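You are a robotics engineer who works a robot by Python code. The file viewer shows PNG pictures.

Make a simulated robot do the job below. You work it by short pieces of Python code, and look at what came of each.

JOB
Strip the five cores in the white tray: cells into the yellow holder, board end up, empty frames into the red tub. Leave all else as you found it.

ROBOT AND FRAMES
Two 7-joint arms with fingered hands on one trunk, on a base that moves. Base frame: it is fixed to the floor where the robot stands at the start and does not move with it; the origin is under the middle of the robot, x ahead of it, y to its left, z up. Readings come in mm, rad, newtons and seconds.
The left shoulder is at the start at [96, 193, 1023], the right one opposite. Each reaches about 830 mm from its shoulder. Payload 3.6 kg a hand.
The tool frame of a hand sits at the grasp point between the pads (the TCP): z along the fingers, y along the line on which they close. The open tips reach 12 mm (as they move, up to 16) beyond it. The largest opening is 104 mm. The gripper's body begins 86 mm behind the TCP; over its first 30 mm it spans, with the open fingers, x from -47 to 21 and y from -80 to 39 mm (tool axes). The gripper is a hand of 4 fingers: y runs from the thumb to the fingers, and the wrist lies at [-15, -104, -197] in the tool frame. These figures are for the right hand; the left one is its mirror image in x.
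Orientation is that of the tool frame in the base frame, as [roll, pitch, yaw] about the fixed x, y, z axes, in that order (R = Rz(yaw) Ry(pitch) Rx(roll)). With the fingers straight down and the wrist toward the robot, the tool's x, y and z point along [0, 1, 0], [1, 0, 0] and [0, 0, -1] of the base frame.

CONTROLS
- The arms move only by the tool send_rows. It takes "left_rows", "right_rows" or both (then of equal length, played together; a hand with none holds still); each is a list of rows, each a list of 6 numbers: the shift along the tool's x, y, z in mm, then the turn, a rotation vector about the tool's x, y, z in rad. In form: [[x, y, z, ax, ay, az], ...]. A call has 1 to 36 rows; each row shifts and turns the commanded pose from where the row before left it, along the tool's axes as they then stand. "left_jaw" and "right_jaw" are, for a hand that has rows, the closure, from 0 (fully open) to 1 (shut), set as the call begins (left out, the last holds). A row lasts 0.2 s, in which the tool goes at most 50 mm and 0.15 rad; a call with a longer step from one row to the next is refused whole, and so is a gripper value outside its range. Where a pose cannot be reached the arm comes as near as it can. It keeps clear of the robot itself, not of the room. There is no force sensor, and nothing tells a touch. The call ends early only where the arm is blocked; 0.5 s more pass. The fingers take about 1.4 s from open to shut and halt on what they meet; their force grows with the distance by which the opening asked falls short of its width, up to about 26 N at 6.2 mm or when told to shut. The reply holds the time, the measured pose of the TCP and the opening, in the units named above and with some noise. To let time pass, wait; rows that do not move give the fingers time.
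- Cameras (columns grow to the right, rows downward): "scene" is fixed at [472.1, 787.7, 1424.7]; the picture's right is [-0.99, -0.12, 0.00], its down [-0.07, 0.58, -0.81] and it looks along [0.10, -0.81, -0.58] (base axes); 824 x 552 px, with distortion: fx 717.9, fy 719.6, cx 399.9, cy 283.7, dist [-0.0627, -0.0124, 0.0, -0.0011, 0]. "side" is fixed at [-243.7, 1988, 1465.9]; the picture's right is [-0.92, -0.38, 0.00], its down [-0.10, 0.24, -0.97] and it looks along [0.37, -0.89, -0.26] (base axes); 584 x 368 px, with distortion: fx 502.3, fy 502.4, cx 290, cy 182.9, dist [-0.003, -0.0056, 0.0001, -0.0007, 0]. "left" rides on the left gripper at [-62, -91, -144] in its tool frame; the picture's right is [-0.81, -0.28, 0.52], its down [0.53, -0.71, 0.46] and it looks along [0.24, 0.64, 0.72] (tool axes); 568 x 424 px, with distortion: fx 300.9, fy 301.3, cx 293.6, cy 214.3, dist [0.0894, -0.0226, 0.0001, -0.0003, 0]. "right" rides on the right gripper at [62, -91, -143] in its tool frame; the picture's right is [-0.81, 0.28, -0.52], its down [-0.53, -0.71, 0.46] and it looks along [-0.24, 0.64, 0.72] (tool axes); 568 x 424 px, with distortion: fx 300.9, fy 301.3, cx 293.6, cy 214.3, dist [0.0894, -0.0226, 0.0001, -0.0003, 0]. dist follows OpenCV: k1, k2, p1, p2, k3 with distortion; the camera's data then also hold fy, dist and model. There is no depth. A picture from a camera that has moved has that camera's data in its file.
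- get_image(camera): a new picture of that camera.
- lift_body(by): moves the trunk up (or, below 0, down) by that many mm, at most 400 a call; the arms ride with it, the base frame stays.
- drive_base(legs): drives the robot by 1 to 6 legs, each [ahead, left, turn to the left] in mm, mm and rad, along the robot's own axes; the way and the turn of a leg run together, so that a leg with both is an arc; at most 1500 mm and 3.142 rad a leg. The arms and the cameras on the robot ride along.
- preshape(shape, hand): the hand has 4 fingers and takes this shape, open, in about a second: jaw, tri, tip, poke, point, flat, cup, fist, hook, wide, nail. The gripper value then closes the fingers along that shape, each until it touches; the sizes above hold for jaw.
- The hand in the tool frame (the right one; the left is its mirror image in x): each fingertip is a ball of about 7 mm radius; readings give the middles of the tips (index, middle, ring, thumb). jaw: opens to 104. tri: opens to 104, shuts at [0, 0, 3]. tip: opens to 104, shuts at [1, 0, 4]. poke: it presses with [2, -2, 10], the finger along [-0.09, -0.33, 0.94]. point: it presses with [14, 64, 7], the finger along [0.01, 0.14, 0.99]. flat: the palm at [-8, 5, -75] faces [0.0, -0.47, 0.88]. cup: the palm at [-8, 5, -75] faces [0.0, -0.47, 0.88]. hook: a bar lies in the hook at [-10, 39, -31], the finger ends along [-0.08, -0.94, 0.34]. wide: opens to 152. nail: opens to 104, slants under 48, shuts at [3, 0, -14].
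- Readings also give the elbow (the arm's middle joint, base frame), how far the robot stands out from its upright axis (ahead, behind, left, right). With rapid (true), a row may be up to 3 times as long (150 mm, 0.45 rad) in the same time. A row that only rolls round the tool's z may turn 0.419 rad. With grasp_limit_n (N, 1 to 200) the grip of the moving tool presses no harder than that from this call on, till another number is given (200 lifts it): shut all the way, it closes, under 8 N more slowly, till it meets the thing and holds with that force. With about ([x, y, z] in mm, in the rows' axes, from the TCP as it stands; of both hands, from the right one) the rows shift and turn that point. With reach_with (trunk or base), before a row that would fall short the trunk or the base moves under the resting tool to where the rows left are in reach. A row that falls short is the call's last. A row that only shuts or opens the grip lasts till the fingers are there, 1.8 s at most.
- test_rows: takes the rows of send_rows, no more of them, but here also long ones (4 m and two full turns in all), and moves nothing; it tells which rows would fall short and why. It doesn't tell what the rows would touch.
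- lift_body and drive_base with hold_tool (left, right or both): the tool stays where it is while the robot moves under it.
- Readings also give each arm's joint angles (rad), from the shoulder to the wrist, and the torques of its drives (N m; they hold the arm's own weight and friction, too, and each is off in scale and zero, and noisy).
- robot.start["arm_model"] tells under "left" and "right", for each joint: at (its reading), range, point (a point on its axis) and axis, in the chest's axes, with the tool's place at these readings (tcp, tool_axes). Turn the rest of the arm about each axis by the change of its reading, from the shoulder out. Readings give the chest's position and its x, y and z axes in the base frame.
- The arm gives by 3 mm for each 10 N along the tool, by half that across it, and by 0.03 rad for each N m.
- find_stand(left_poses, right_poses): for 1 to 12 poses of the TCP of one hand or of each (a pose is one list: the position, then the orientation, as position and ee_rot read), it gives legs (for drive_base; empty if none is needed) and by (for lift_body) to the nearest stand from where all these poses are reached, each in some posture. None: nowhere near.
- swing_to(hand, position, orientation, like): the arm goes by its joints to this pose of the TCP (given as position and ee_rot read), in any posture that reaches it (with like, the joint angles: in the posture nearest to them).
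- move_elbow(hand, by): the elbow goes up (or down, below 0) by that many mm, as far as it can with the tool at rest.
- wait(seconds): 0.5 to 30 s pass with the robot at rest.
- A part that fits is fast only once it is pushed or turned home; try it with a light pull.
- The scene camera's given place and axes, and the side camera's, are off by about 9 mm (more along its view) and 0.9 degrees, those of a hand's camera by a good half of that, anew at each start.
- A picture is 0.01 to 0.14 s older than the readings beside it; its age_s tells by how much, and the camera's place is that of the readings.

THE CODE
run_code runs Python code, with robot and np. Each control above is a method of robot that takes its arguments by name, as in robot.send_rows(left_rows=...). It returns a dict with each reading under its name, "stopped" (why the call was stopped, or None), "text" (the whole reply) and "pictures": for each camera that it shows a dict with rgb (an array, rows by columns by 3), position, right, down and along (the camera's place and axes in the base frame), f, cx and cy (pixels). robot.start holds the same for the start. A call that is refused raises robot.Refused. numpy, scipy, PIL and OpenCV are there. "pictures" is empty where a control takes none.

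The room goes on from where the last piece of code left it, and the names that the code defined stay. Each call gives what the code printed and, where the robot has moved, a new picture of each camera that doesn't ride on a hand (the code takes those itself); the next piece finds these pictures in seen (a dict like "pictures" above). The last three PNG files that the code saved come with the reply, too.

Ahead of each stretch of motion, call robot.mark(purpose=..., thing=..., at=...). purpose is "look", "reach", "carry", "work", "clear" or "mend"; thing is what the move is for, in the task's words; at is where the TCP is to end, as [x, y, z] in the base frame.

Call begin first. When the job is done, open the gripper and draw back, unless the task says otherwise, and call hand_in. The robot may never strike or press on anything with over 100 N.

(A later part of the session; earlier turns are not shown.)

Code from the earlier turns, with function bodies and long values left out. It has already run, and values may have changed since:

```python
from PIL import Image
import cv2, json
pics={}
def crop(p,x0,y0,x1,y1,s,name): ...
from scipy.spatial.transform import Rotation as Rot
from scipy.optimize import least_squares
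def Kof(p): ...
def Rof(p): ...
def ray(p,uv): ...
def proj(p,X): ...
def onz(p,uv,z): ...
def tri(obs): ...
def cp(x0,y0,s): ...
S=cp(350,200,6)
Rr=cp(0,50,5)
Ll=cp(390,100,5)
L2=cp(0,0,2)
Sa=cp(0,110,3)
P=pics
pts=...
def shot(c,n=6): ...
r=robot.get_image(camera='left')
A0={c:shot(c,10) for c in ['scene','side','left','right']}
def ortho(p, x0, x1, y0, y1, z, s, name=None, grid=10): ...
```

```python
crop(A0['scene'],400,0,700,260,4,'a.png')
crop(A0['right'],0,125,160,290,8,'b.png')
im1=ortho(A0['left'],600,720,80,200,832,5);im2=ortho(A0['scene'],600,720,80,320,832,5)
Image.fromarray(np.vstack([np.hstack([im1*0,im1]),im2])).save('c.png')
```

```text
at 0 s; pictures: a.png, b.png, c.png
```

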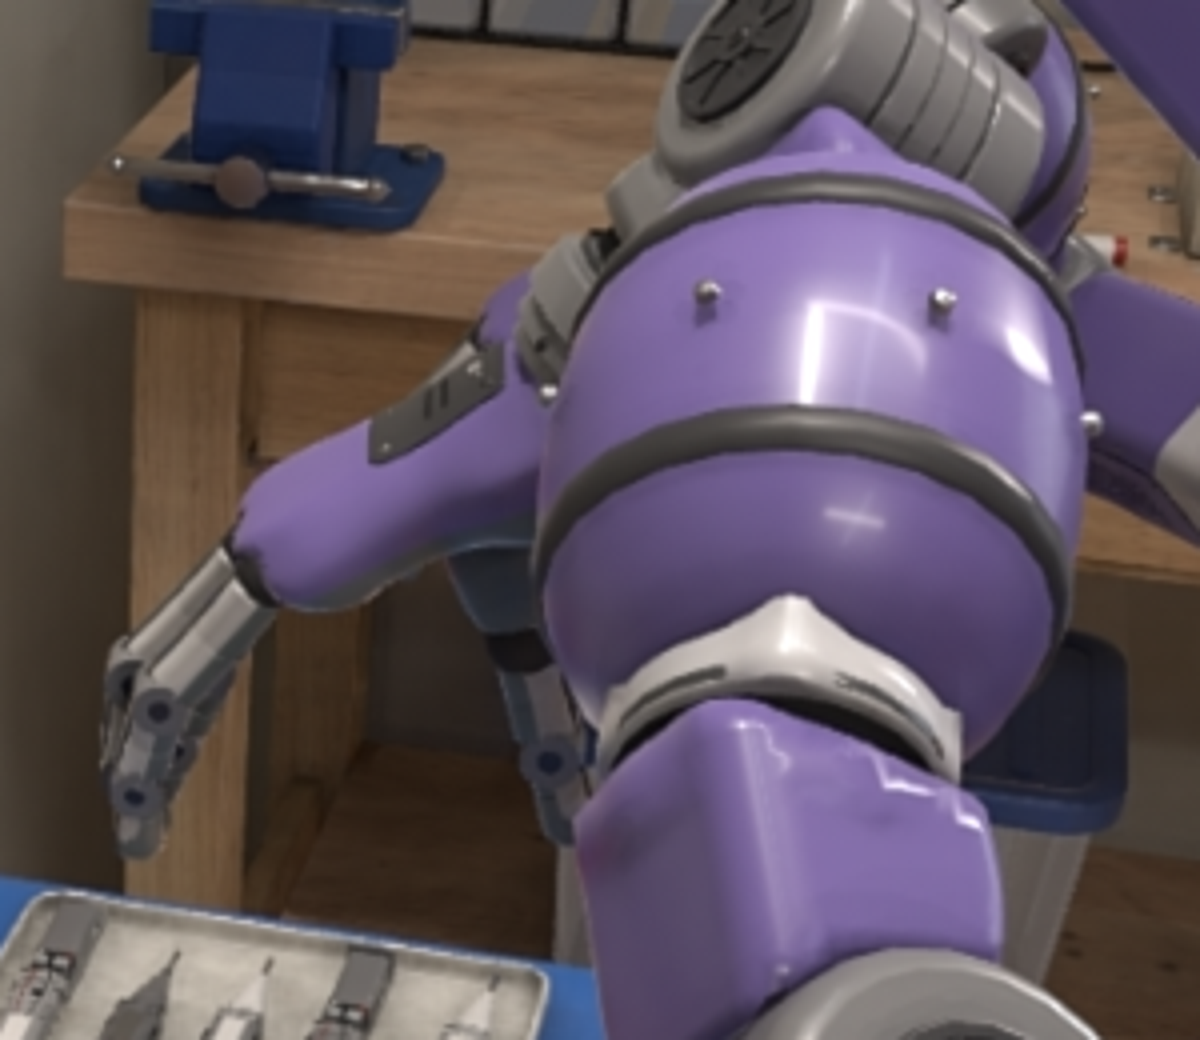

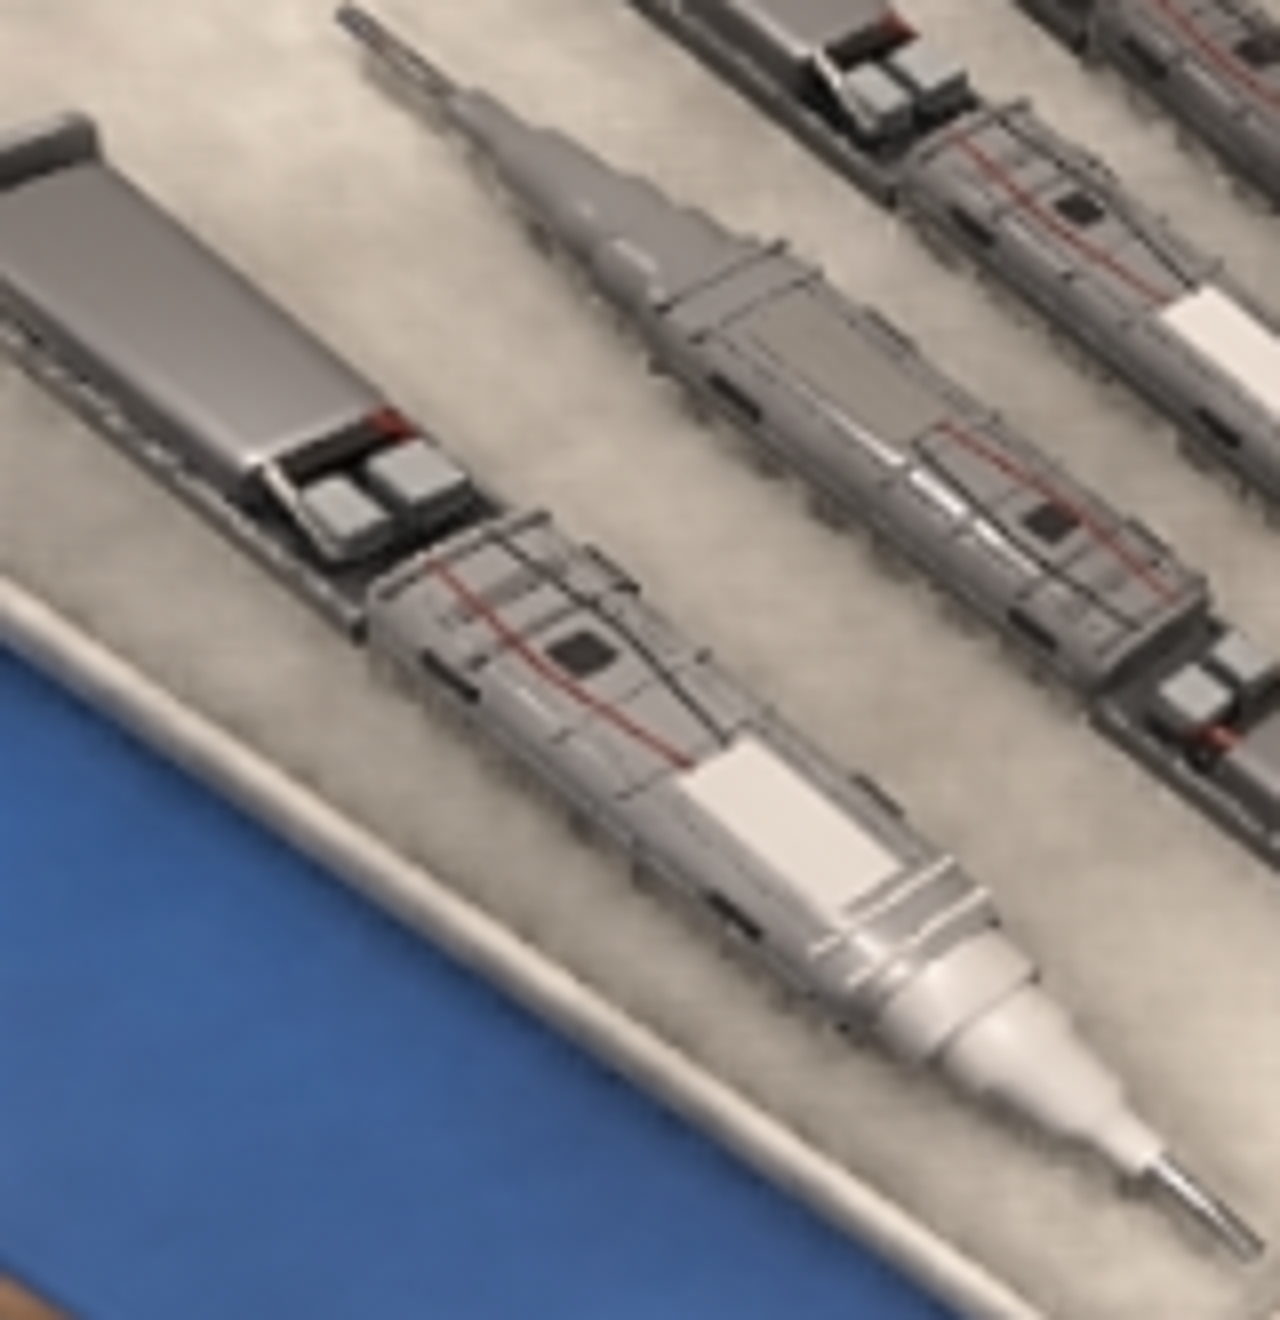

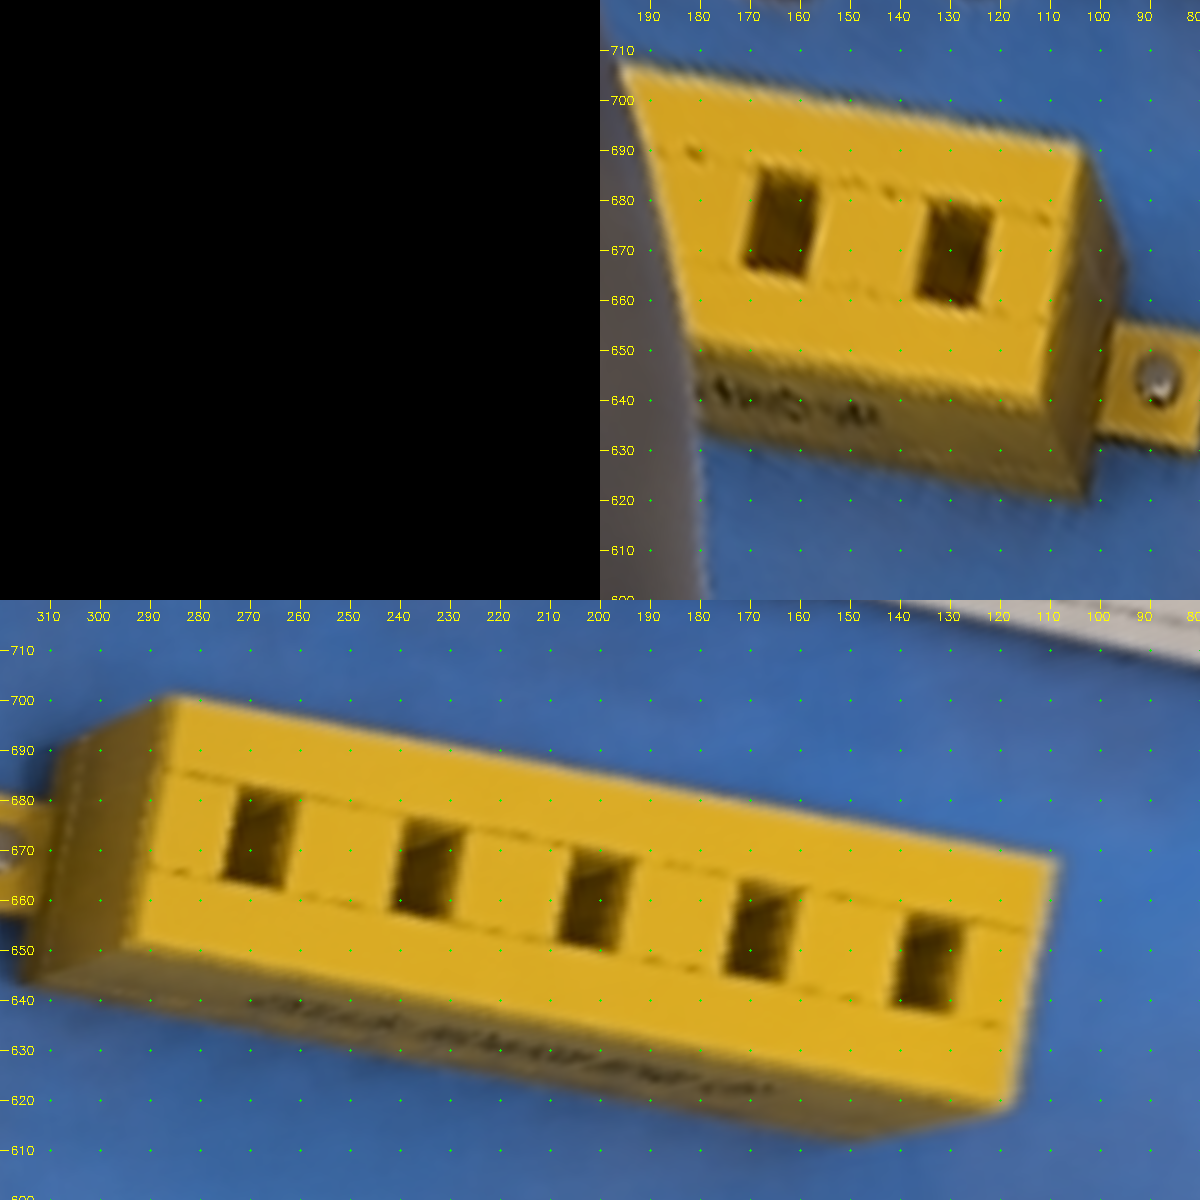

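```python
AM=robot.start['arm_model']
def unit(v): v=np.array(v,float); return v/np.linalg.norm(v)
def ortn(M):
    U,_,V=np.linalg.svd(np.array(M,float)); return U@V
def rv(v): return Rot.from_rotvec(v).as_matrix()
def fk(h,q,full=False):
    m=AM[h];R=np.eye(3);t=np.zeros(3);pts=[];ax=[]
    for i in range(7):
        a=unit(m['axis'][i]);p=np.array(m['point'][i])
        pts.append(R@p+t);ax.append(R@a)
        Ri=rv(a*(q[i]-m['at'][i]));t=R@(p-Ri@p)+t;R=R@Ri
    P=R@np.array(m['tcp'])+t;T=R@ortn(np.array(m['tool_axes']).T)
    return (P,T,np.array(pts),np.array(ax)) if full else (P,T)
C0=(np.array(robot.start['chest position']),ortn(np.array(robot.start['chest axes']).T))
def chest(dx=0,dy=0,dz=0,yaw=0):
    Rz=rv([0,0,yaw]);return (Rz@C0[0]+[dx,dy,dz],Rz@C0[1])
def ik(h,P,T,C,q0,wq=1.0,it=60):
    Pc=C[1].T@(P-C[0]);Tc=C[1].T@T;rg=np.array(AM[h]['range']);q=np.clip(np.array(q0,float),rg[:,0]+1e-3,rg[:,1]-1e-3)
    mid=rg.mean(1);hw=(rg[:,1]-rg[:,0])/2
    for k in range(it):
        p,t,pts,ax=fk(h,q,True)
        e=np.r_[(Pc-p)/300,Rot.from_matrix(Tc@t.T).as_rotvec()]
        J=np.vstack([np.cross(ax,p-pts).T/300,ax.T])
        Ji=J.T@np.linalg.inv(J@J.T+2e-3*np.eye(6))
        g=-((q-mid)/hw)**7/hw*0.3*wq*(k<it-12)
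        dq=Ji@e+(np.eye(7)-Ji@J)@g
        dq*=min(1,.4/np.abs(dq).max())
        q=np.clip(q+dq,rg[:,0],rg[:,1])
    p,t,pts,ax=fk(h,q,True)
    err=np.linalg.norm(Pc-p)+300*np.linalg.norm(Rot.from_matrix(Tc@t.T).as_rotvec())
    return q,err,np.min(np.minimum(q-rg[:,0],rg[:,1]-q)),pts@C[1].T+C[0]
def frame(y,z):
    y=unit(y);z=unit(z);return ortn(np.array([np.cross(y,z),y,z]).T)
Z=np.array([0,0,1.])
def grip(a,n,th,wsign=None):
    a=unit(a);n=unit(n);w=np.cross(a,n)
    if w[0]<0: w=-w
    th=np.radians(th);return frame(w,-(np.cos(th)*n+np.sin(th)*a))
cores={'A':((448,-68,812),(-.22,-.975,0)),'B':((474,-172,812),(.19,.98,0)),'C':((531,-68,812),(-.18,-.98,0)),'D':((571,-68,812),(-.2,-.98,0)),'E':((588,-197,812),(.1,.99,0))}
hd=unit([.185,.983,0])
slot=lambda i:np.array([662,130,840.])+hd*34*i
for b in [(0,0),(0,-100),(-60,-60),(-60,-120),(-60,0),(0,-200)]:
    C=chest(*b);print('base',b)
    for k,(p,a) in cores.items():
        h='left' if a[1]<0 else 'right'
        q,e,m,pt=ik(h,np.array(p,float),grip(a,Z,45),C,AM[h]['at']);print(' ',k,h,q,round(e,1),round(m,2),pt[3].round())
    for i,h in [(0,'right'),(1,'right'),(2,'left'),(4,'left')]:
        q,e,m,pt=ik(h,slot(i),grip(Z,hd*(1 if h=='left' else -1),45),C,AM[h]['at']);print('  slot',i,h,q,round(e,1),round(m,2),pt[3].round())
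```

```text
base (0, 0)
  A left [ 2.52 -0.29 -1.97  1.75  1.23 -1.84  1.5 ] 0.0 0.11 [ 377.   77. 1099.]
  B right [ 2.62  0.3  -2.21  2.11  1.22 -1.81  1.65] 0.0 0.19 [ 383. -263. 1127.]
  C left [ 2.4  -0.23 -1.95  1.47  1.05 -1.8   1.24] 0.0 0.17 [ 390.   93. 1067.]
  D left [ 2.32 -0.21 -1.89  1.34  0.92 -1.77  1.08] 0.0 0.19 [ 395.  100. 1044.]
  E right [ 2.35  0.47 -1.94  1.76  0.82 -1.8   1.13] 0.0 0.21 [ 386. -310. 1051.]
  slot 0 right [ 1.67  0.16 -0.96  1.5   0.51 -1.09  1.52] 0.0 0.57 [ 372. -221.  875.]
  slot 1 right [ 1.73  0.09 -1.03  1.38  0.51 -1.04  1.57] 0.0 0.49 [ 381. -195.  890.]
  slot 2 left [ 1.71  0.77 -0.81  1.16  1.77 -1.06  0.17] 0.0 0.94 [315. 395. 926.]
  slot 4 left [ 1.79  0.74 -0.76  0.85  1.84 -1.21 -0.07] 0.0 0.8 [327. 388. 941.]
base (0, -100)
  A left [ 2.61 -0.04 -2.07  2.1   1.19 -1.78  1.62] 0.0 0.22 [ 388.   55. 1129.]
  B right [ 2.61 -0.02 -2.15  1.86  1.41 -1.8   1.68] 0.0 0.21 [ 390. -263. 1128.]
  C left [ 2.5   0.04 -2.05  1.83  1.04 -1.74  1.34] 0.0 0.26 [ 400.   80. 1097.]
  D left [ 2.41  0.08 -1.98  1.7   0.93 -1.72  1.18] 0.0 0.29 [ 405.   91. 1073.]
  E right [ 2.43  0.13 -2.04  1.56  1.05 -1.77  1.25] 0.0 0.24 [ 405. -308. 1075.]
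  slot 0 right [ 1.85 -0.06 -1.19  1.2   0.51 -0.98  1.72] 0.0 0.34 [ 389. -246.  921.]
  slot 1 right [ 1.93 -0.17 -1.29  1.02  0.57 -0.89  1.77] 0.0 0.23 [ 389. -212.  945.]
  slot 2 left [ 1.79  0.79 -0.75  0.81  1.87 -1.26 -0.13] 0.0 0.75 [319. 299. 944.]
  slot 4 left [ 1.9   0.71 -0.61  0.45  1.73 -1.44 -0.35] 23.6 0.42 [339. 283. 970.]
base (-60, -60)
  A left [ 2.51 -0.07 -2.03  1.81  1.09 -1.76  1.38] 0.0 0.25 [ 336.   83. 1100.]
  B right [ 2.54  0.13 -2.15  1.75  1.23 -1.78  1.48] 0.0 0.22 [ 337. -268. 1109.]
  C left [ 2.35 -0.04 -1.93  1.47  0.91 -1.72  1.09] 0.0 0.29 [ 345.   92. 1055.]
  D left [ 2.26 -0.04 -1.83  1.31  0.77 -1.68  0.92] 0.0 0.33 [ 347.   92. 1028.]
  E right [ 2.23  0.24 -1.79  1.36  0.74 -1.77  0.94] 0.0 0.24 [ 346. -299. 1020.]
  slot 0 right [ 1.88 -0.07 -1.11  0.96  0.65 -0.83  1.47] 0.0 0.34 [ 334. -206.  934.]
  slot 1 right [ 1.97 -0.19 -1.22  0.74  0.74 -0.73  1.48] 0.0 0.21 [ 331. -167.  959.]
  slot 2 left [ 2.    0.49 -0.74  0.31  1.76 -1.28 -0.32] 10.0 0.27 [319. 261. 983.]
  slot 4 left [ 1.95  0.61 -0.7   0.43  1.75 -1.35 -0.3 ] 58.9 0.4 [300. 295. 974.]
base (-60, -120)
  A left [ 2.53  0.1  -2.07  1.99  1.03 -1.75  1.4 ] 0.0 0.26 [ 338.   79. 1107.]
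  B right [ 2.52 -0.05 -2.12  1.58  1.31 -1.8   1.47] 0.0 0.21 [ 337. -272. 1102.]
  C left [ 2.38  0.14 -1.96  1.66  0.87 -1.71  1.11] 0.0 0.3 [ 347.   89. 1062.]
  D left [ 2.28  0.15 -1.85  1.5   0.75 -1.67  0.94] 0.0 0.34 [ 349.   90. 1035.]
  E right [ 2.24  0.05 -1.82  1.19  0.81 -1.77  0.96] 0.0 0.24 [ 349. -300. 1022.]
  slot 0 right [ 2.01 -0.28 -1.29  0.62  0.79 -0.69  1.51] 0.0 0.12 [ 324. -200.  971.]
  slot 1 right [ 2.08 -0.4  -1.32  0.19  1.02 -0.55  1.3 ] 125.6 0.0 [ 311. -165.  992.]
  slot 2 left [ 1.94  0.61 -0.7   0.43  1.75 -1.35 -0.3 ] 42.6 0.4 [299. 235. 973.]
  slot 4 left [ 1.95  0.68 -0.65  0.43  1.72 -1.44 -0.34] 94.4 0.4 [287. 254. 977.]
base (-60, 0)
  A left [ 2.44 -0.23 -1.97  1.58  1.09 -1.8   1.3 ] 0.0 0.17 [ 328.   94. 1078.]
  B right [ 2.53  0.33 -2.15  1.88  1.11 -1.8   1.44] 0.0 0.21 [ 329. -270. 1103.]
  C left [ 2.27 -0.22 -1.85  1.23  0.85 -1.75  1.  ] 0.0 0.18 [ 334.   96. 1031.]
  D left [ 2.18 -0.24 -1.74  1.04  0.69 -1.69  0.82] 0.0 0.16 [ 332.   90. 1006.]
  E right [ 2.16  0.42 -1.68  1.47  0.62 -1.77  0.86] 0.0 0.24 [ 333. -293. 1003.]
  slot 0 right [ 1.78  0.08 -0.96  1.15  0.63 -0.92  1.36] 0.0 0.48 [ 327. -193.  905.]
  slot 1 right [ 1.85 -0.01 -1.04  1.01  0.65 -0.86  1.4 ] 0.0 0.39 [ 333. -164.  924.]
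  slot 2 left [ 1.91  0.5  -0.78  0.59  1.74 -1.17 -0.11] 0.0 0.55 [313. 324. 957.]
  slot 4 left [ 1.95  0.53 -0.73  0.43  1.75 -1.27 -0.25] 29.9 0.4 [312. 333. 971.]
base (0, -200)
  A left [ 2.61  0.29 -2.17  2.37  0.99 -1.8   1.59] 0.0 0.15 [ 384.   58. 1126.]
  B right [ 2.52 -0.29 -2.06  1.51  1.46 -1.88  1.59] 0.0 0.12 [ 379. -280. 1098.]
  C left [ 2.47  0.39 -2.05  2.07  0.85 -1.77  1.27] 0.0 0.24 [ 389.   86. 1084.]
  D left [ 2.37  0.42 -1.95  1.94  0.75 -1.73  1.09] 0.0 0.28 [ 390.   95. 1058.]
  E right [ 2.35 -0.17 -1.98  1.22  1.08 -1.81  1.18] 0.0 0.2 [ 398. -315. 1053.]
  slot 0 right [ 2.05 -0.4  -1.46  0.62  0.73 -0.74  1.79] 40.3 0.0 [ 369. -244.  980.]
  slot 1 right [ 2.1  -0.4  -1.63  0.47  0.91 -0.68  1.8 ] 161.3 0.0 [ 370. -244.  991.]
  slot 2 left [ 1.86  0.79 -0.57  0.52  1.75 -1.47 -0.34] 35.1 0.49 [322. 202. 964.]
  slot 4 left [ 1.88  0.83 -0.5   0.49  1.67 -1.58 -0.39] 97.0 0.43 [314. 213. 973.]
at 0 s; pictures: none, as the robot has not moved
```

```python
def gcrop(p,x0,y0,x1,y1,s,step=10,pts=None):
    rgb=p['rgb']
    M=np.array([[s,0,-(x0-.5)*s-.5],[0,s,-(y0-.5)*s-.5]],float)
    im=cv2.warpAffine(rgb,M,(int((x1-x0)*s),int((y1-y0)*s)),flags=cv2.INTER_CUBIC)
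    f=lambda u,v:(int(round((u-x0+.5)*s-.5)),int(round((v-y0+.5)*s-.5)))
    if step:
        for u in range(-(-x0//step)*step,x1,step):
            X=f(u,0)[0];cv2.line(im,(X,0),(X,6),(255,255,0),1);cv2.putText(im,str(u),(X-12,18),0,.38,(255,255,0),1)
        for v in range(-(-y0//step)*step,y1,step):
            Y=f(0,v)[1];cv2.line(im,(0,Y),(6,Y),(255,255,0),1);cv2.putText(im,str(v),(8,Y+4),0,.38,(255,255,0),1)
    if pts is not None:
        for u,v in pts:
            if np.isfinite(u) and abs(u)<1e4 and abs(v)<1e4: cv2.drawMarker(im,f(u,v),(0,255,0),cv2.MARKER_CROSS,9,1)
    return im
def save(im,n): Image.fromarray(im).save(n)
def hcat(ims):
    H=max(i.shape[0] for i in ims);return np.hstack([np.pad(i,((0,H-i.shape[0]),(0,4),(0,0))) for i in ims])
def vcat(ims):
    W=max(i.shape[1] for i in ims);return np.vstack([np.pad(i,((0,4),(0,W-i.shape[1]),(0,0))) for i in ims])
def blob(p,uv,r,dark=True,th=.5):
    s=6;x0,y0=int(round(uv[0]))-r,int(round(uv[1]))-r
    g=gcrop(p,x0,y0,x0+2*r+1,y0+2*r+1,s,0).astype(float).mean(2)
    if dark:g=-g
    c=(int((uv[0]-x0+.5)*s),int((uv[1]-y0+.5)*s))
    hi=g[c[1]-s:c[1]+s,c[0]-s:c[0]+s].max();lo=np.median(g)
    m=(g>lo+(hi-lo)*th).astype(np.uint8);n,l=cv2.connectedComponents(m);k=l[c[1],c[0]]
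    yy,xx=np.nonzero(l==k);return np.array([x0+(xx.mean()+.5)/s-.5,y0+(yy.mean()+.5)/s-.5])
def fromortho(p,x1,y1,z,s,u,v): return proj(p,[x1-(v+.5)/s,y1-(u+.5)/s,z])[0]
OBS=[] # (picture key, point, uv)
PIC={'R0':A0['right'],'L0':A0['left'],'S0':A0['scene'],'D0':A0['side']}
for key,x1,d in [('R0',640,dict(chE=(771,229),chD=(544,381),chC=(540,579),chB=(658,790),chA=(538,999),lbE=(636,204),lbC=(676,611),lbA=(671,1033))),
  ('L0',640,dict(chE=(799,196),chD=(560,352),chC=(556,557),lbE=(660,168),lbC=(697,585))),
  ('S0',620,dict(chE=(771,218),chD=(534,364),chC=(533,565),chB=(653,785),chA=(529,995),lbE=(636,189),lbC=(669,597),lbA=(664,1026)))]:
    for k,(u,v) in d.items():
        uv=fromortho(PIC[key],x1,0,817,5,u,v)
        b=blob(PIC[key],uv,5 if k[0]=='c' else 22,k[0]=='c',.65)
        print(key,k,uv,b-uv);OBS.append((key,k,uv))
save(hcat([gcrop(PIC['R0'],195,35,285,130,6),gcrop(PIC['L0'],390,50,505,135,6)]),'a.png')
save(hcat([gcrop(PIC['S0'],270,160,370,330,6),gcrop(PIC['L0'],230,60,360,210,5)]),'b.png')
save(hcat([gcrop(PIC['R0'],100,0,190,60,6),gcrop(PIC['S0'],170,190,310,370,6)]),'c.png')
```

```text
R0 chE [205.28 140.64] [-0.22  0.29]
R0 chD [156.75 131.05] [ 0.3  -0.12]
R0 chC [134.38 150.68] [0.08 0.05]
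R0 chB [130.96 189.82] [ 0.04 -0.05]
R0 chA [ 72.33 206.13] [-0.04  0.16]
R0 lbE [187.38 124.97] [-0.3  -0.13]
R0 lbC [155.68 169.54] [ 0.05 -0.68]
R0 lbA [ 98.06 228.09] [1.37 1.24]
L0 chE [512.2 148.6] [0.19 0.29]
L0 chD [488.76 190.02] [-0.26 -0.14]
L0 chC [516.35 216.6 ] [-0.25  0.13]
L0 lbE [484.  160.1] [-0.26  0.17]
L0 lbC [550.63 205.57] [0.45 0.47]
S0 chE [408.77 247.6 ] [0.24 0.07]
S0 chD [424.39 265.79] [ 0.22 -0.15]
S0 chC [450.99 267.74] [0.09 0.01]
S0 chB [480.84 260.97] [-0.02 -0.  ]
S0 chA [508.46 272.12] [0.24 0.12]
S0 lbE [403.01 256.79] [-0.25  0.68]
S0 lbC [456.34 258.1 ] [ 0.23 -0.13]
S0 lbA [512.59 262.38] [ 0.77 -0.08]
at 0 s; pictures: a.png, b.png, c.png
```

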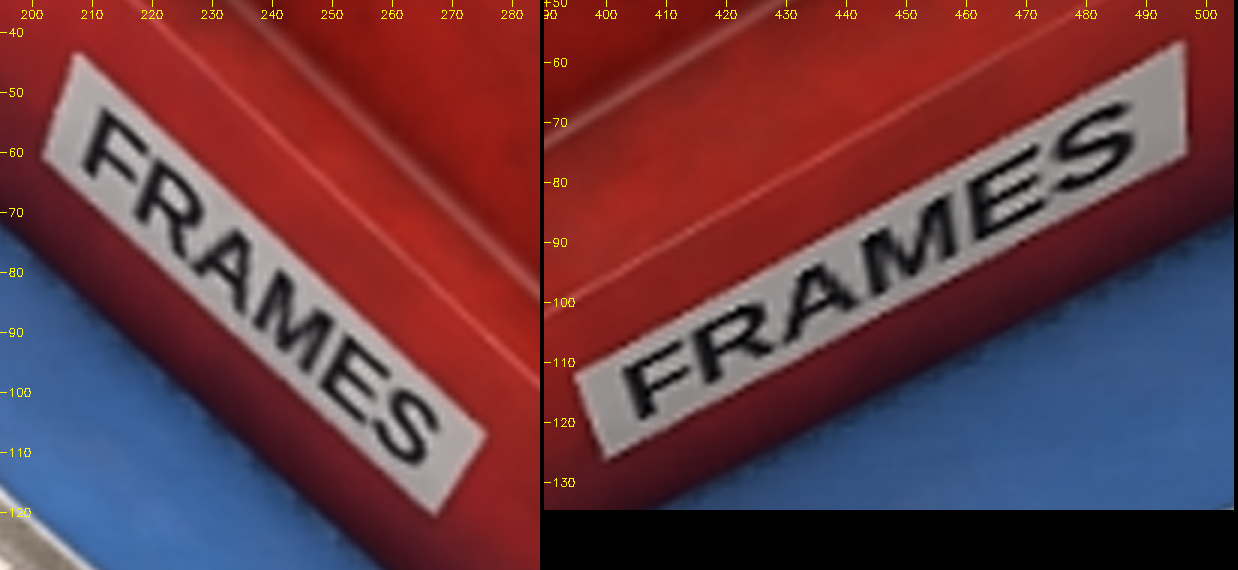

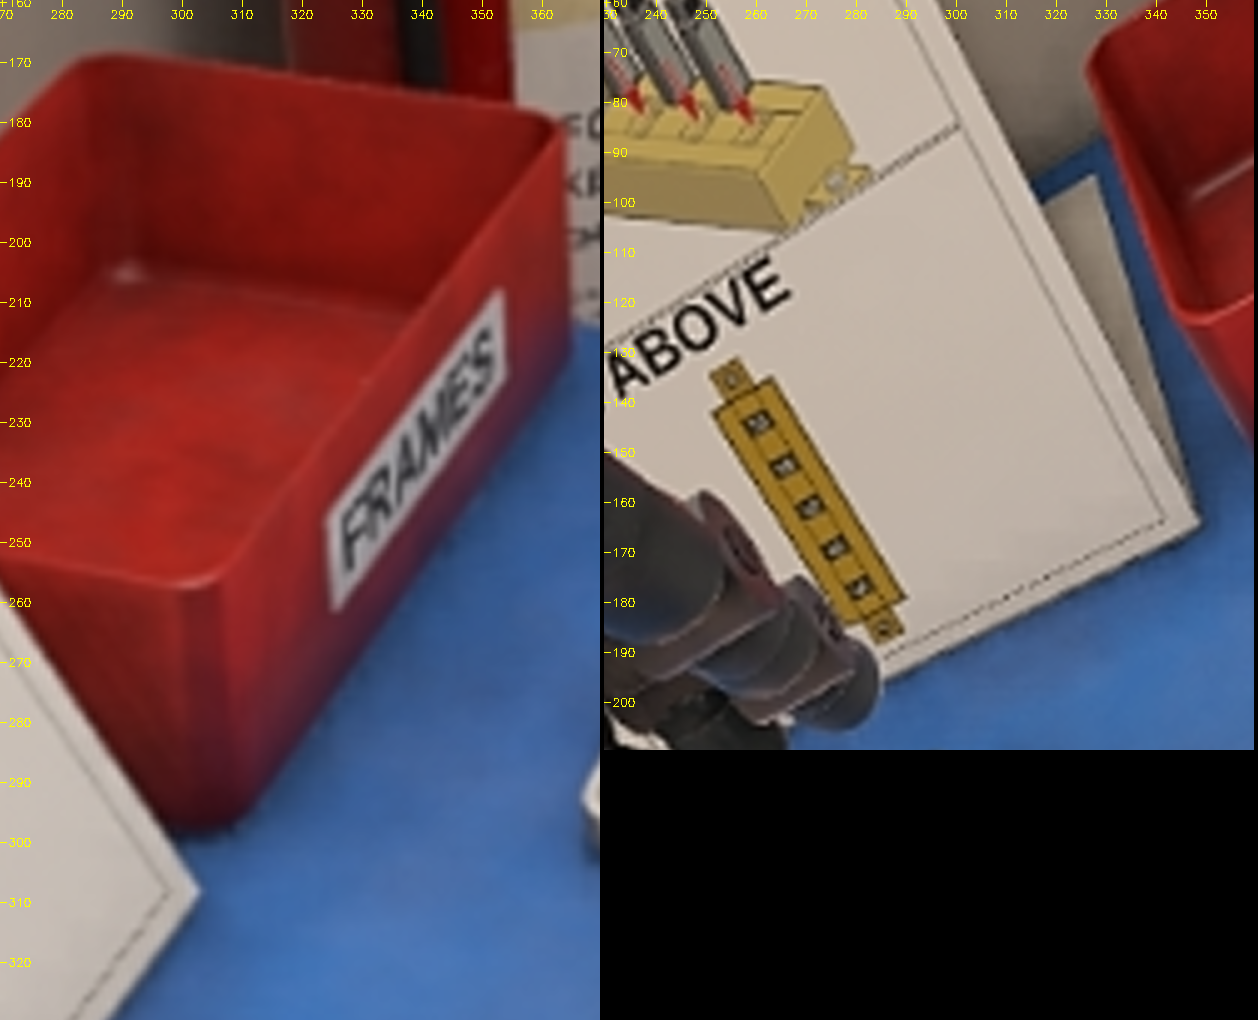

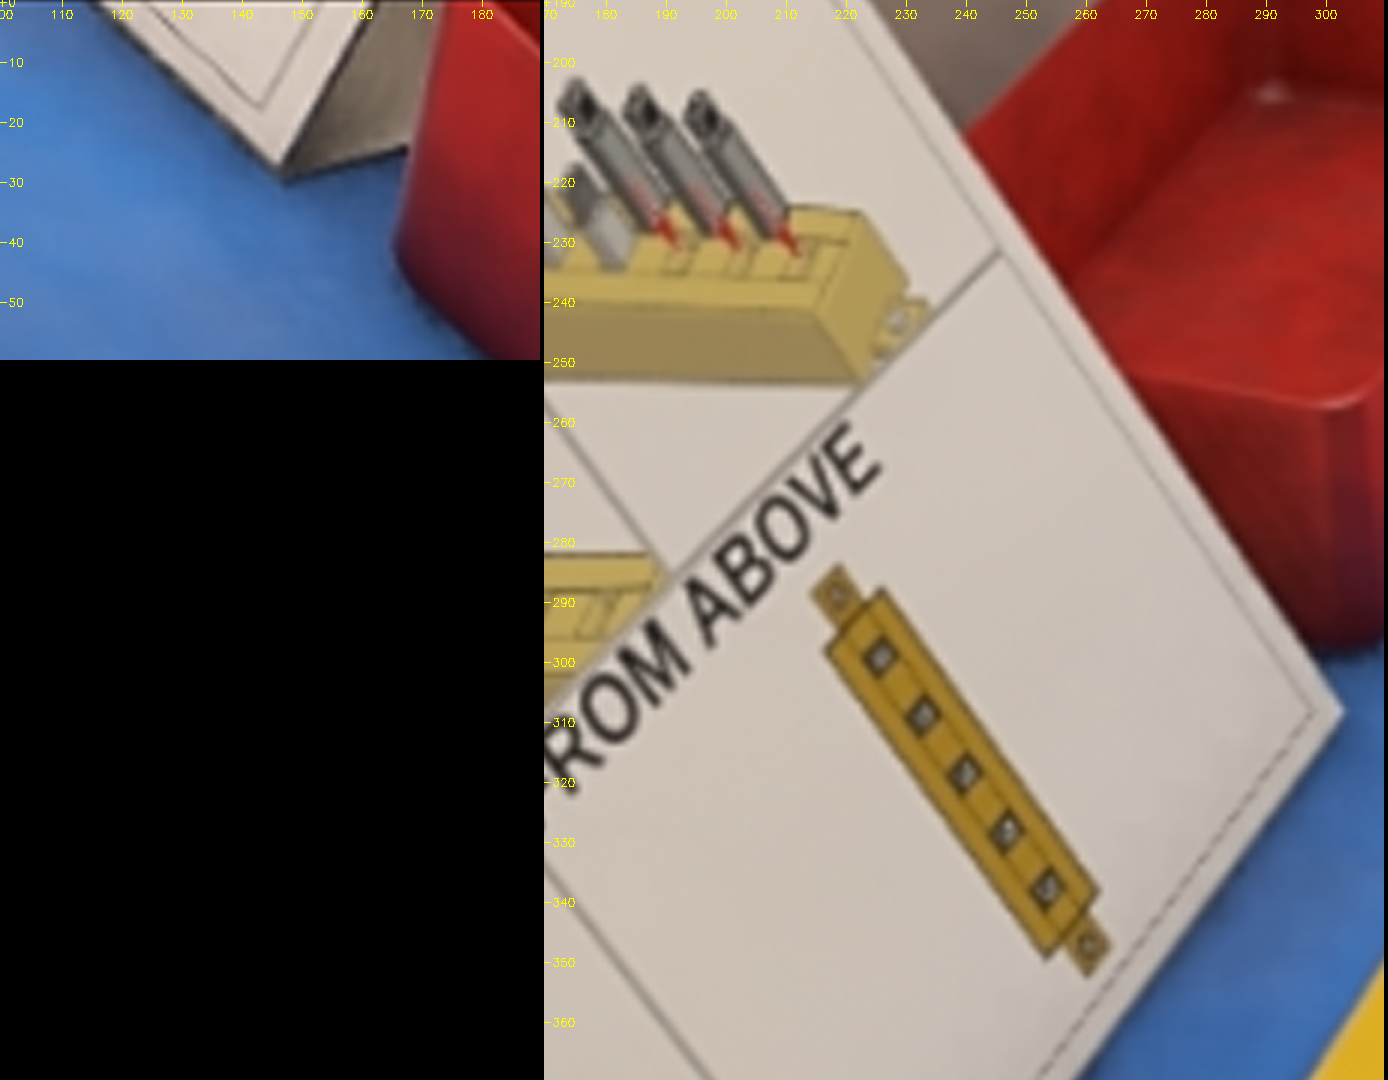

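```python
def add(key,x0,y0,s,d,ox=0,oy=0):
    f=cp(x0,y0,s)
    for k,(X,Y) in d.items():
        for i,o in enumerate(OBS):
            if o[0]==key and o[1]==k: OBS.pop(i);break
        OBS.append((key,k,np.array(f(X-ox,Y-oy))))
add('R0',195,35,6,dict(f1=(75,50),f2=(41,158),f3=(437,517),f4=(488,434)))
add('L0',390,50,6,dict(f1=(574,376),f2=(606,461),f3=(1188,153),f4=(1185,39)),544)
add('S0',270,160,6,dict(f1=(324,513),f2=(333,614),f3=(506,378),f4=(503,286)))
add('L0',230,60,5,dict(b1=(1201,522),b2=(1164,519),b3=(959,125),d1=(759,423),d5=(860,589),d3=(810,507)),604)
add('S0',170,190,6,dict(b1=(1345,711),b2=(1314,710),b3=(1001,252),d1=(881,657),d5=(1048,889),d3=(965,773)),544)
add('R0',100,0,6,dict(b1=(280,171),b2=(261,108)))
for key,x1,y1,z,d,ox,oy in [('L0',720,200,832,dict(s0=(954,254),s1=(782,222)),600,0),('S0',720,320,832,dict(s0=(927,962),s1=(761,931),s2=(595,901),s3=(427,869),s4=(259,838)),0,600)]:
    for k,(u,v) in d.items(): OBS.append((key,k,fromortho(PIC[key],x1,y1,z,5,u-ox,v-oy)))
CAL={c:np.zeros(6) for c in ['left','right','scene','side']}
PN={}
def corr(p,x=None,n=None):
    x=CAL[p['cam']] if x is None else x
    if n is not None: x=x+n
    R=Rof(p);q=dict(p);q['position']=p['position']+R@x[:3];M=R@rv(x[3:]);q['right'],q['down'],q['along']=M.T;return q
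def cc(key): return corr(PIC[key],None,PN.get(key))
FIX=[] # (key, uv, known 3D, sigma px)
GROUPS=[['chA','chB','chC','chD','chE'],['lbA','lbC','lbE'],['s0','s1','s2','s3','s4'],['f1','f4'],['f2','f3']]
LM={}
def BA(verbose=True):
    keys=sorted({o[0] for o in OBS}|{o[0] for o in FIX});hk=[k for k in keys if PIC[k]['cam'] in('left','right')]
    cnt={}
    for o in OBS:cnt.setdefault(o[1],[]).append(o)
    gz={k for g in GROUPS for k in g}
    names=[k for k,v in cnt.items() if len({PIC[o[0]]['cam'] if PIC[o[0]]['cam'] in('scene','side') else o[0] for o in v})>1 or k in gz]
    X0=[LM[k] if k in LM else (tri([(cc(o[0]),o[2]) for o in cnt[k]])[0] if len(cnt[k])>1 else onz(cc(cnt[k][0][0]),cnt[k][0][2],830)) for k in names]
    cams=['left','right','scene'];ix={k:i for i,k in enumerate(names)}
    by={k:[o for o in OBS if o[0]==k and o[1] in ix] for k in keys}
    def unpack(v):
        return {c:v[6*i:6*i+6]*[1,1,1,1e-3,1e-3,1e-3] for i,c in enumerate(cams)},{k:v[18+6*i:24+6*i]*[1,1,1,1e-3,1e-3,1e-3] for i,k in enumerate(hk)},v[18+6*len(hk):].reshape(-1,3)
    def res(v,show=False):
        cal,pn,X=unpack(v);r=[]
        for k in keys:
            p=corr(PIC[k],cal[PIC[k]['cam']],pn.get(k))
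            if by[k]:
                e=proj(p,X[[ix[o[1]] for o in by[k]]])-np.array([o[2] for o in by[k]]);r.append(e.ravel()/.35)
                if show:print(k,'rms %.2f'%np.sqrt((e**2).mean()),[(o[1],x.round(1)) for o,x in zip(by[k],e) if np.abs(x).max()>.8])
            for o in FIX:
                if o[0]==k:
                    e=proj(p,o[2])[0]-o[1];r.append(e/o[3])
                    if show:print('  fix',k,e)
        for c in cams:r.append(cal[c]/(np.array([5,5,9,.009,.009,.009]) if c=='scene' else np.array([3,3,5,.006,.006,.006])))
        for k in hk:r.append(pn[k]/np.array([.4,.4,.4,.0015,.0015,.0015]))
        for g in GROUPS:
            z=np.array([X[ix[k],2] for k in g if k in ix])
            if len(z):r.append((z-z.mean())/.15)
        return np.concatenate(r)
    v0=np.r_[np.concatenate([CAL[c]*[1,1,1,1e3,1e3,1e3] for c in cams]),np.zeros(6*len(hk)),np.ravel(X0)]
    s=least_squares(res,v0,loss='soft_l1',f_scale=2.5,max_nfev=40);cal,pn,X=unpack(s.x);CAL.update(cal);PN.update(pn)
    sd=np.sqrt(np.diag(np.linalg.pinv(s.jac.T@s.jac)))
    for k in names:LM[k]=X[ix[k]]
    if verbose:
        res(s.x,True)
        for i,c in enumerate(cams):print(c,s.x[6*i:6*i+6],'sd',sd[6*i:6*i+6])
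        sX=sd[18+6*len(hk):].reshape(-1,3)
        for k in names:print(k,LM[k],sX[ix[k]].round(1))
BA()
def pose(r,h): return np.array(r[h+'_position'],float),Rot.from_euler('xyz',r[h+'_ee_rot']).as_matrix()
def tipsw(r,h):
    P,T=pose(r,h);return P+np.array(r[h+'_fingertips'])@T.T
r0=robot.start
save(hcat([gcrop(PIC['L0'],220,150,370,424,4,pts=proj(cc('L0'),tipsw(r0,'left'))),gcrop(PIC['R0'],215,150,365,424,4,pts=proj(cc('R0'),tipsw(r0,'right')))]),'a.png')
save(gcrop(PIC['S0'],410,140,560,230,8,pts=proj(cc('S0'),tipsw(r0,'right'))),'b.png')
```

```text
L0 rms 0.13 []
R0 rms 0.18 []
S0 rms 0.17 []
left [ 0.46  3.65  6.32 -4.92  3.86  0.25] sd [2.42 2.49 3.49 4.63 4.3  3.75]
right [ 2.7  -0.45 -5.16 -0.32 -5.38  4.45] sd [2.69 2.55 3.58 4.01 4.45 3.64]
scene [ -3.38  -2.02   2.26   0.25 -12.68  -0.51] sd [4.14 3.83 7.72 3.14 4.08 3.18]
chE [ 594.07 -152.85  818.91] [3.9 2.9 4.3]
chD [ 564.01 -106.54  818.85] [3.7 2.7 4.3]
chC [ 524.   -105.78  818.88] [3.5 2.6 4.3]
chB [ 480.96 -129.71  818.9 ] [3.4 2.7 4.3]
chA [ 438.86 -105.26  818.89] [3.2 2.6 4.3]
lbE [ 599.45 -125.68  818.85] [3.9 2.8 4.3]
lbC [ 518.17 -133.16  818.77] [3.5 2.7 4.3]
lbA [ 432.18 -132.17  818.78] [3.2 2.6 4.3]
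f1 [711.16 -84.39 856.58] [4.6 2.8 4.1]
f2 [711.3  -84.39 827.79] [4.6 2.9 4.3]
f3 [ 690.46 -203.26  827.82] [4.6 3.2 4.3]
f4 [ 689.77 -202.81  856.59] [4.6 3.2 4.1]
b1 [726.22   1.41 805.04] [4.6 2.9 4.4]
b2 [730.91  10.26 811.75] [4.7 2.9 4.3]
b3 [795.48  -1.75 925.  ] [5.  2.9 3.7]
d1 [793.99 100.38 887.76] [4.9 3.2 3.9]
d5 [762.72 106.76 833.29] [4.8 3.2 4.2]
d3 [778.43 103.54 860.92] [4.8 3.2 4. ]
s0 [663.47 129.8  829.24] [4.1 3.1 4.1]
s1 [669.42 163.38 829.26] [4.1 3.3 4.1]
s2 [675.11 196.73 829.25] [4.1 3.4 4.1]
s3 [681.21 230.57 829.25] [4.1 3.6 4.1]
s4 [687.12 264.41 829.25] [4.2 3.7 4.1]
at 0 s; pictures: a.png, b.png
```

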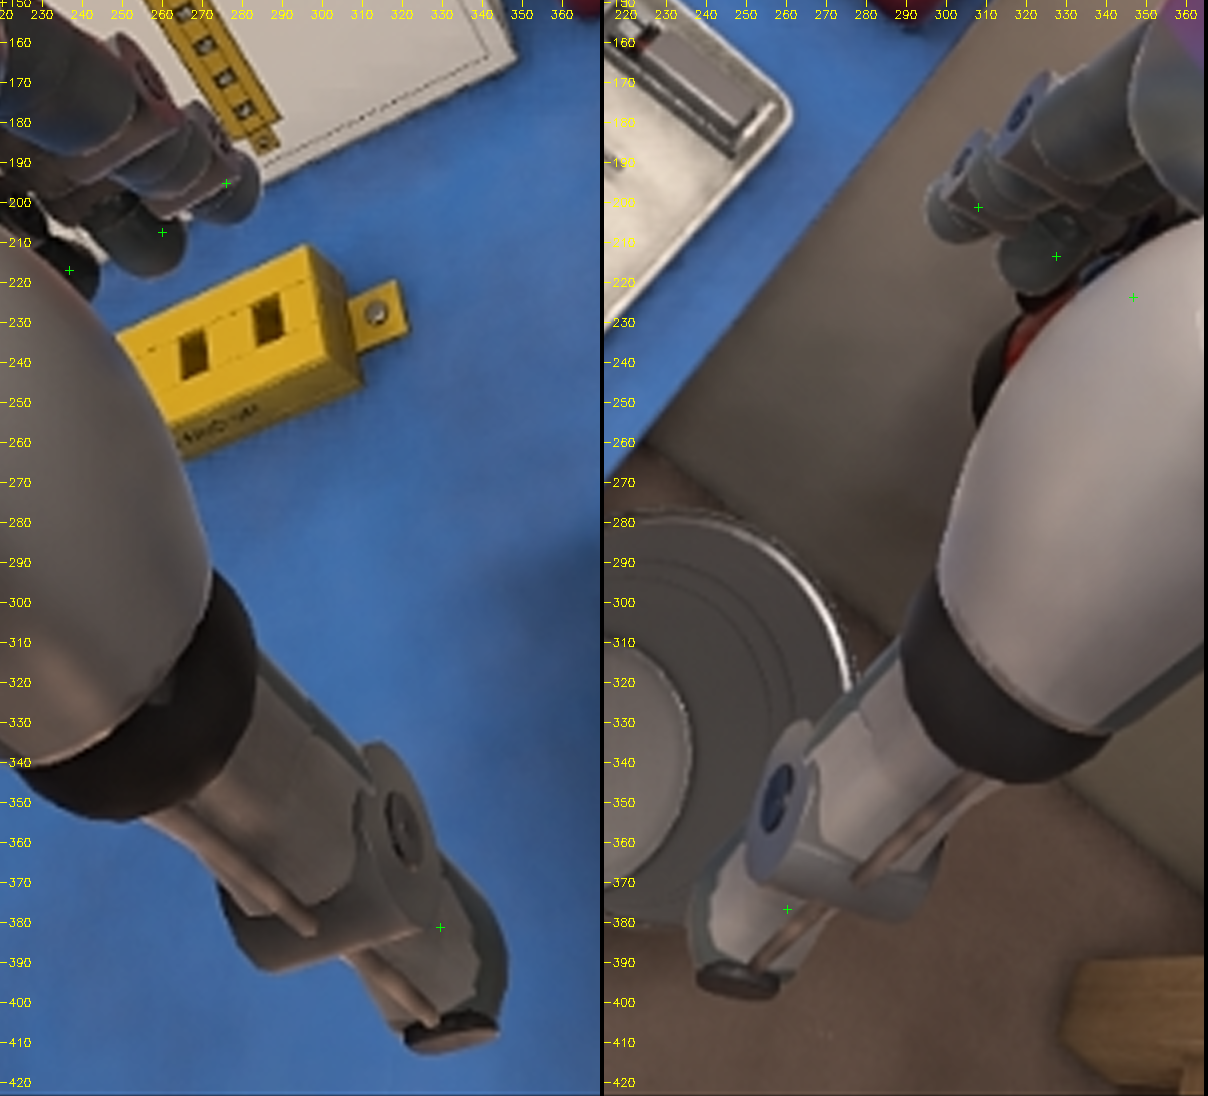

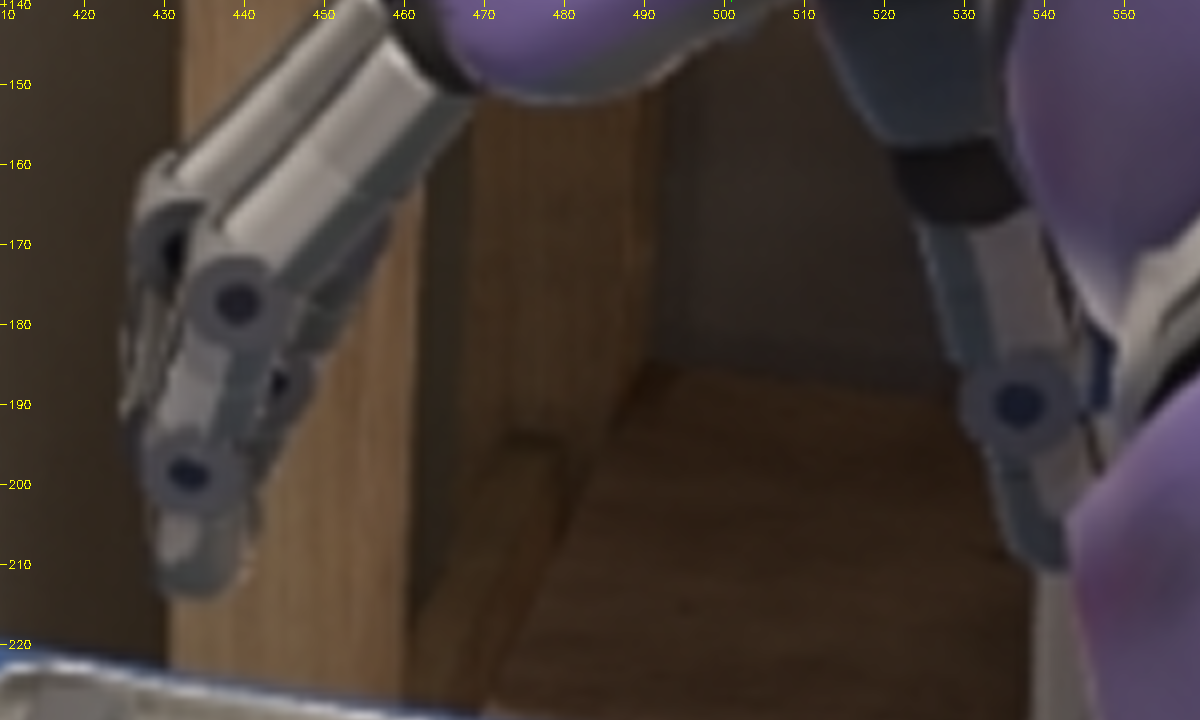

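```python
print(proj(cc('S0'),tipsw(r0,'left')))
save(gcrop(PIC['S0'],410,140,560,230,8,pts=proj(cc('S0'),tipsw(r0,'left'))),'b.png')
ims=[ortho(cc(k),415,625,-245,-15,815,5) for k in ['R0']]
save(ims[0],'a.png')
save(ortho(cc('L0'),415,625,-245,-15,815,5),'c.png')
```

```text
[[438.66 196.94]
 [436.25 205.18]
 [434.07 209.43]
 [541.   205.28]]
at 0 s; pictures: b.png, a.png, c.png
```

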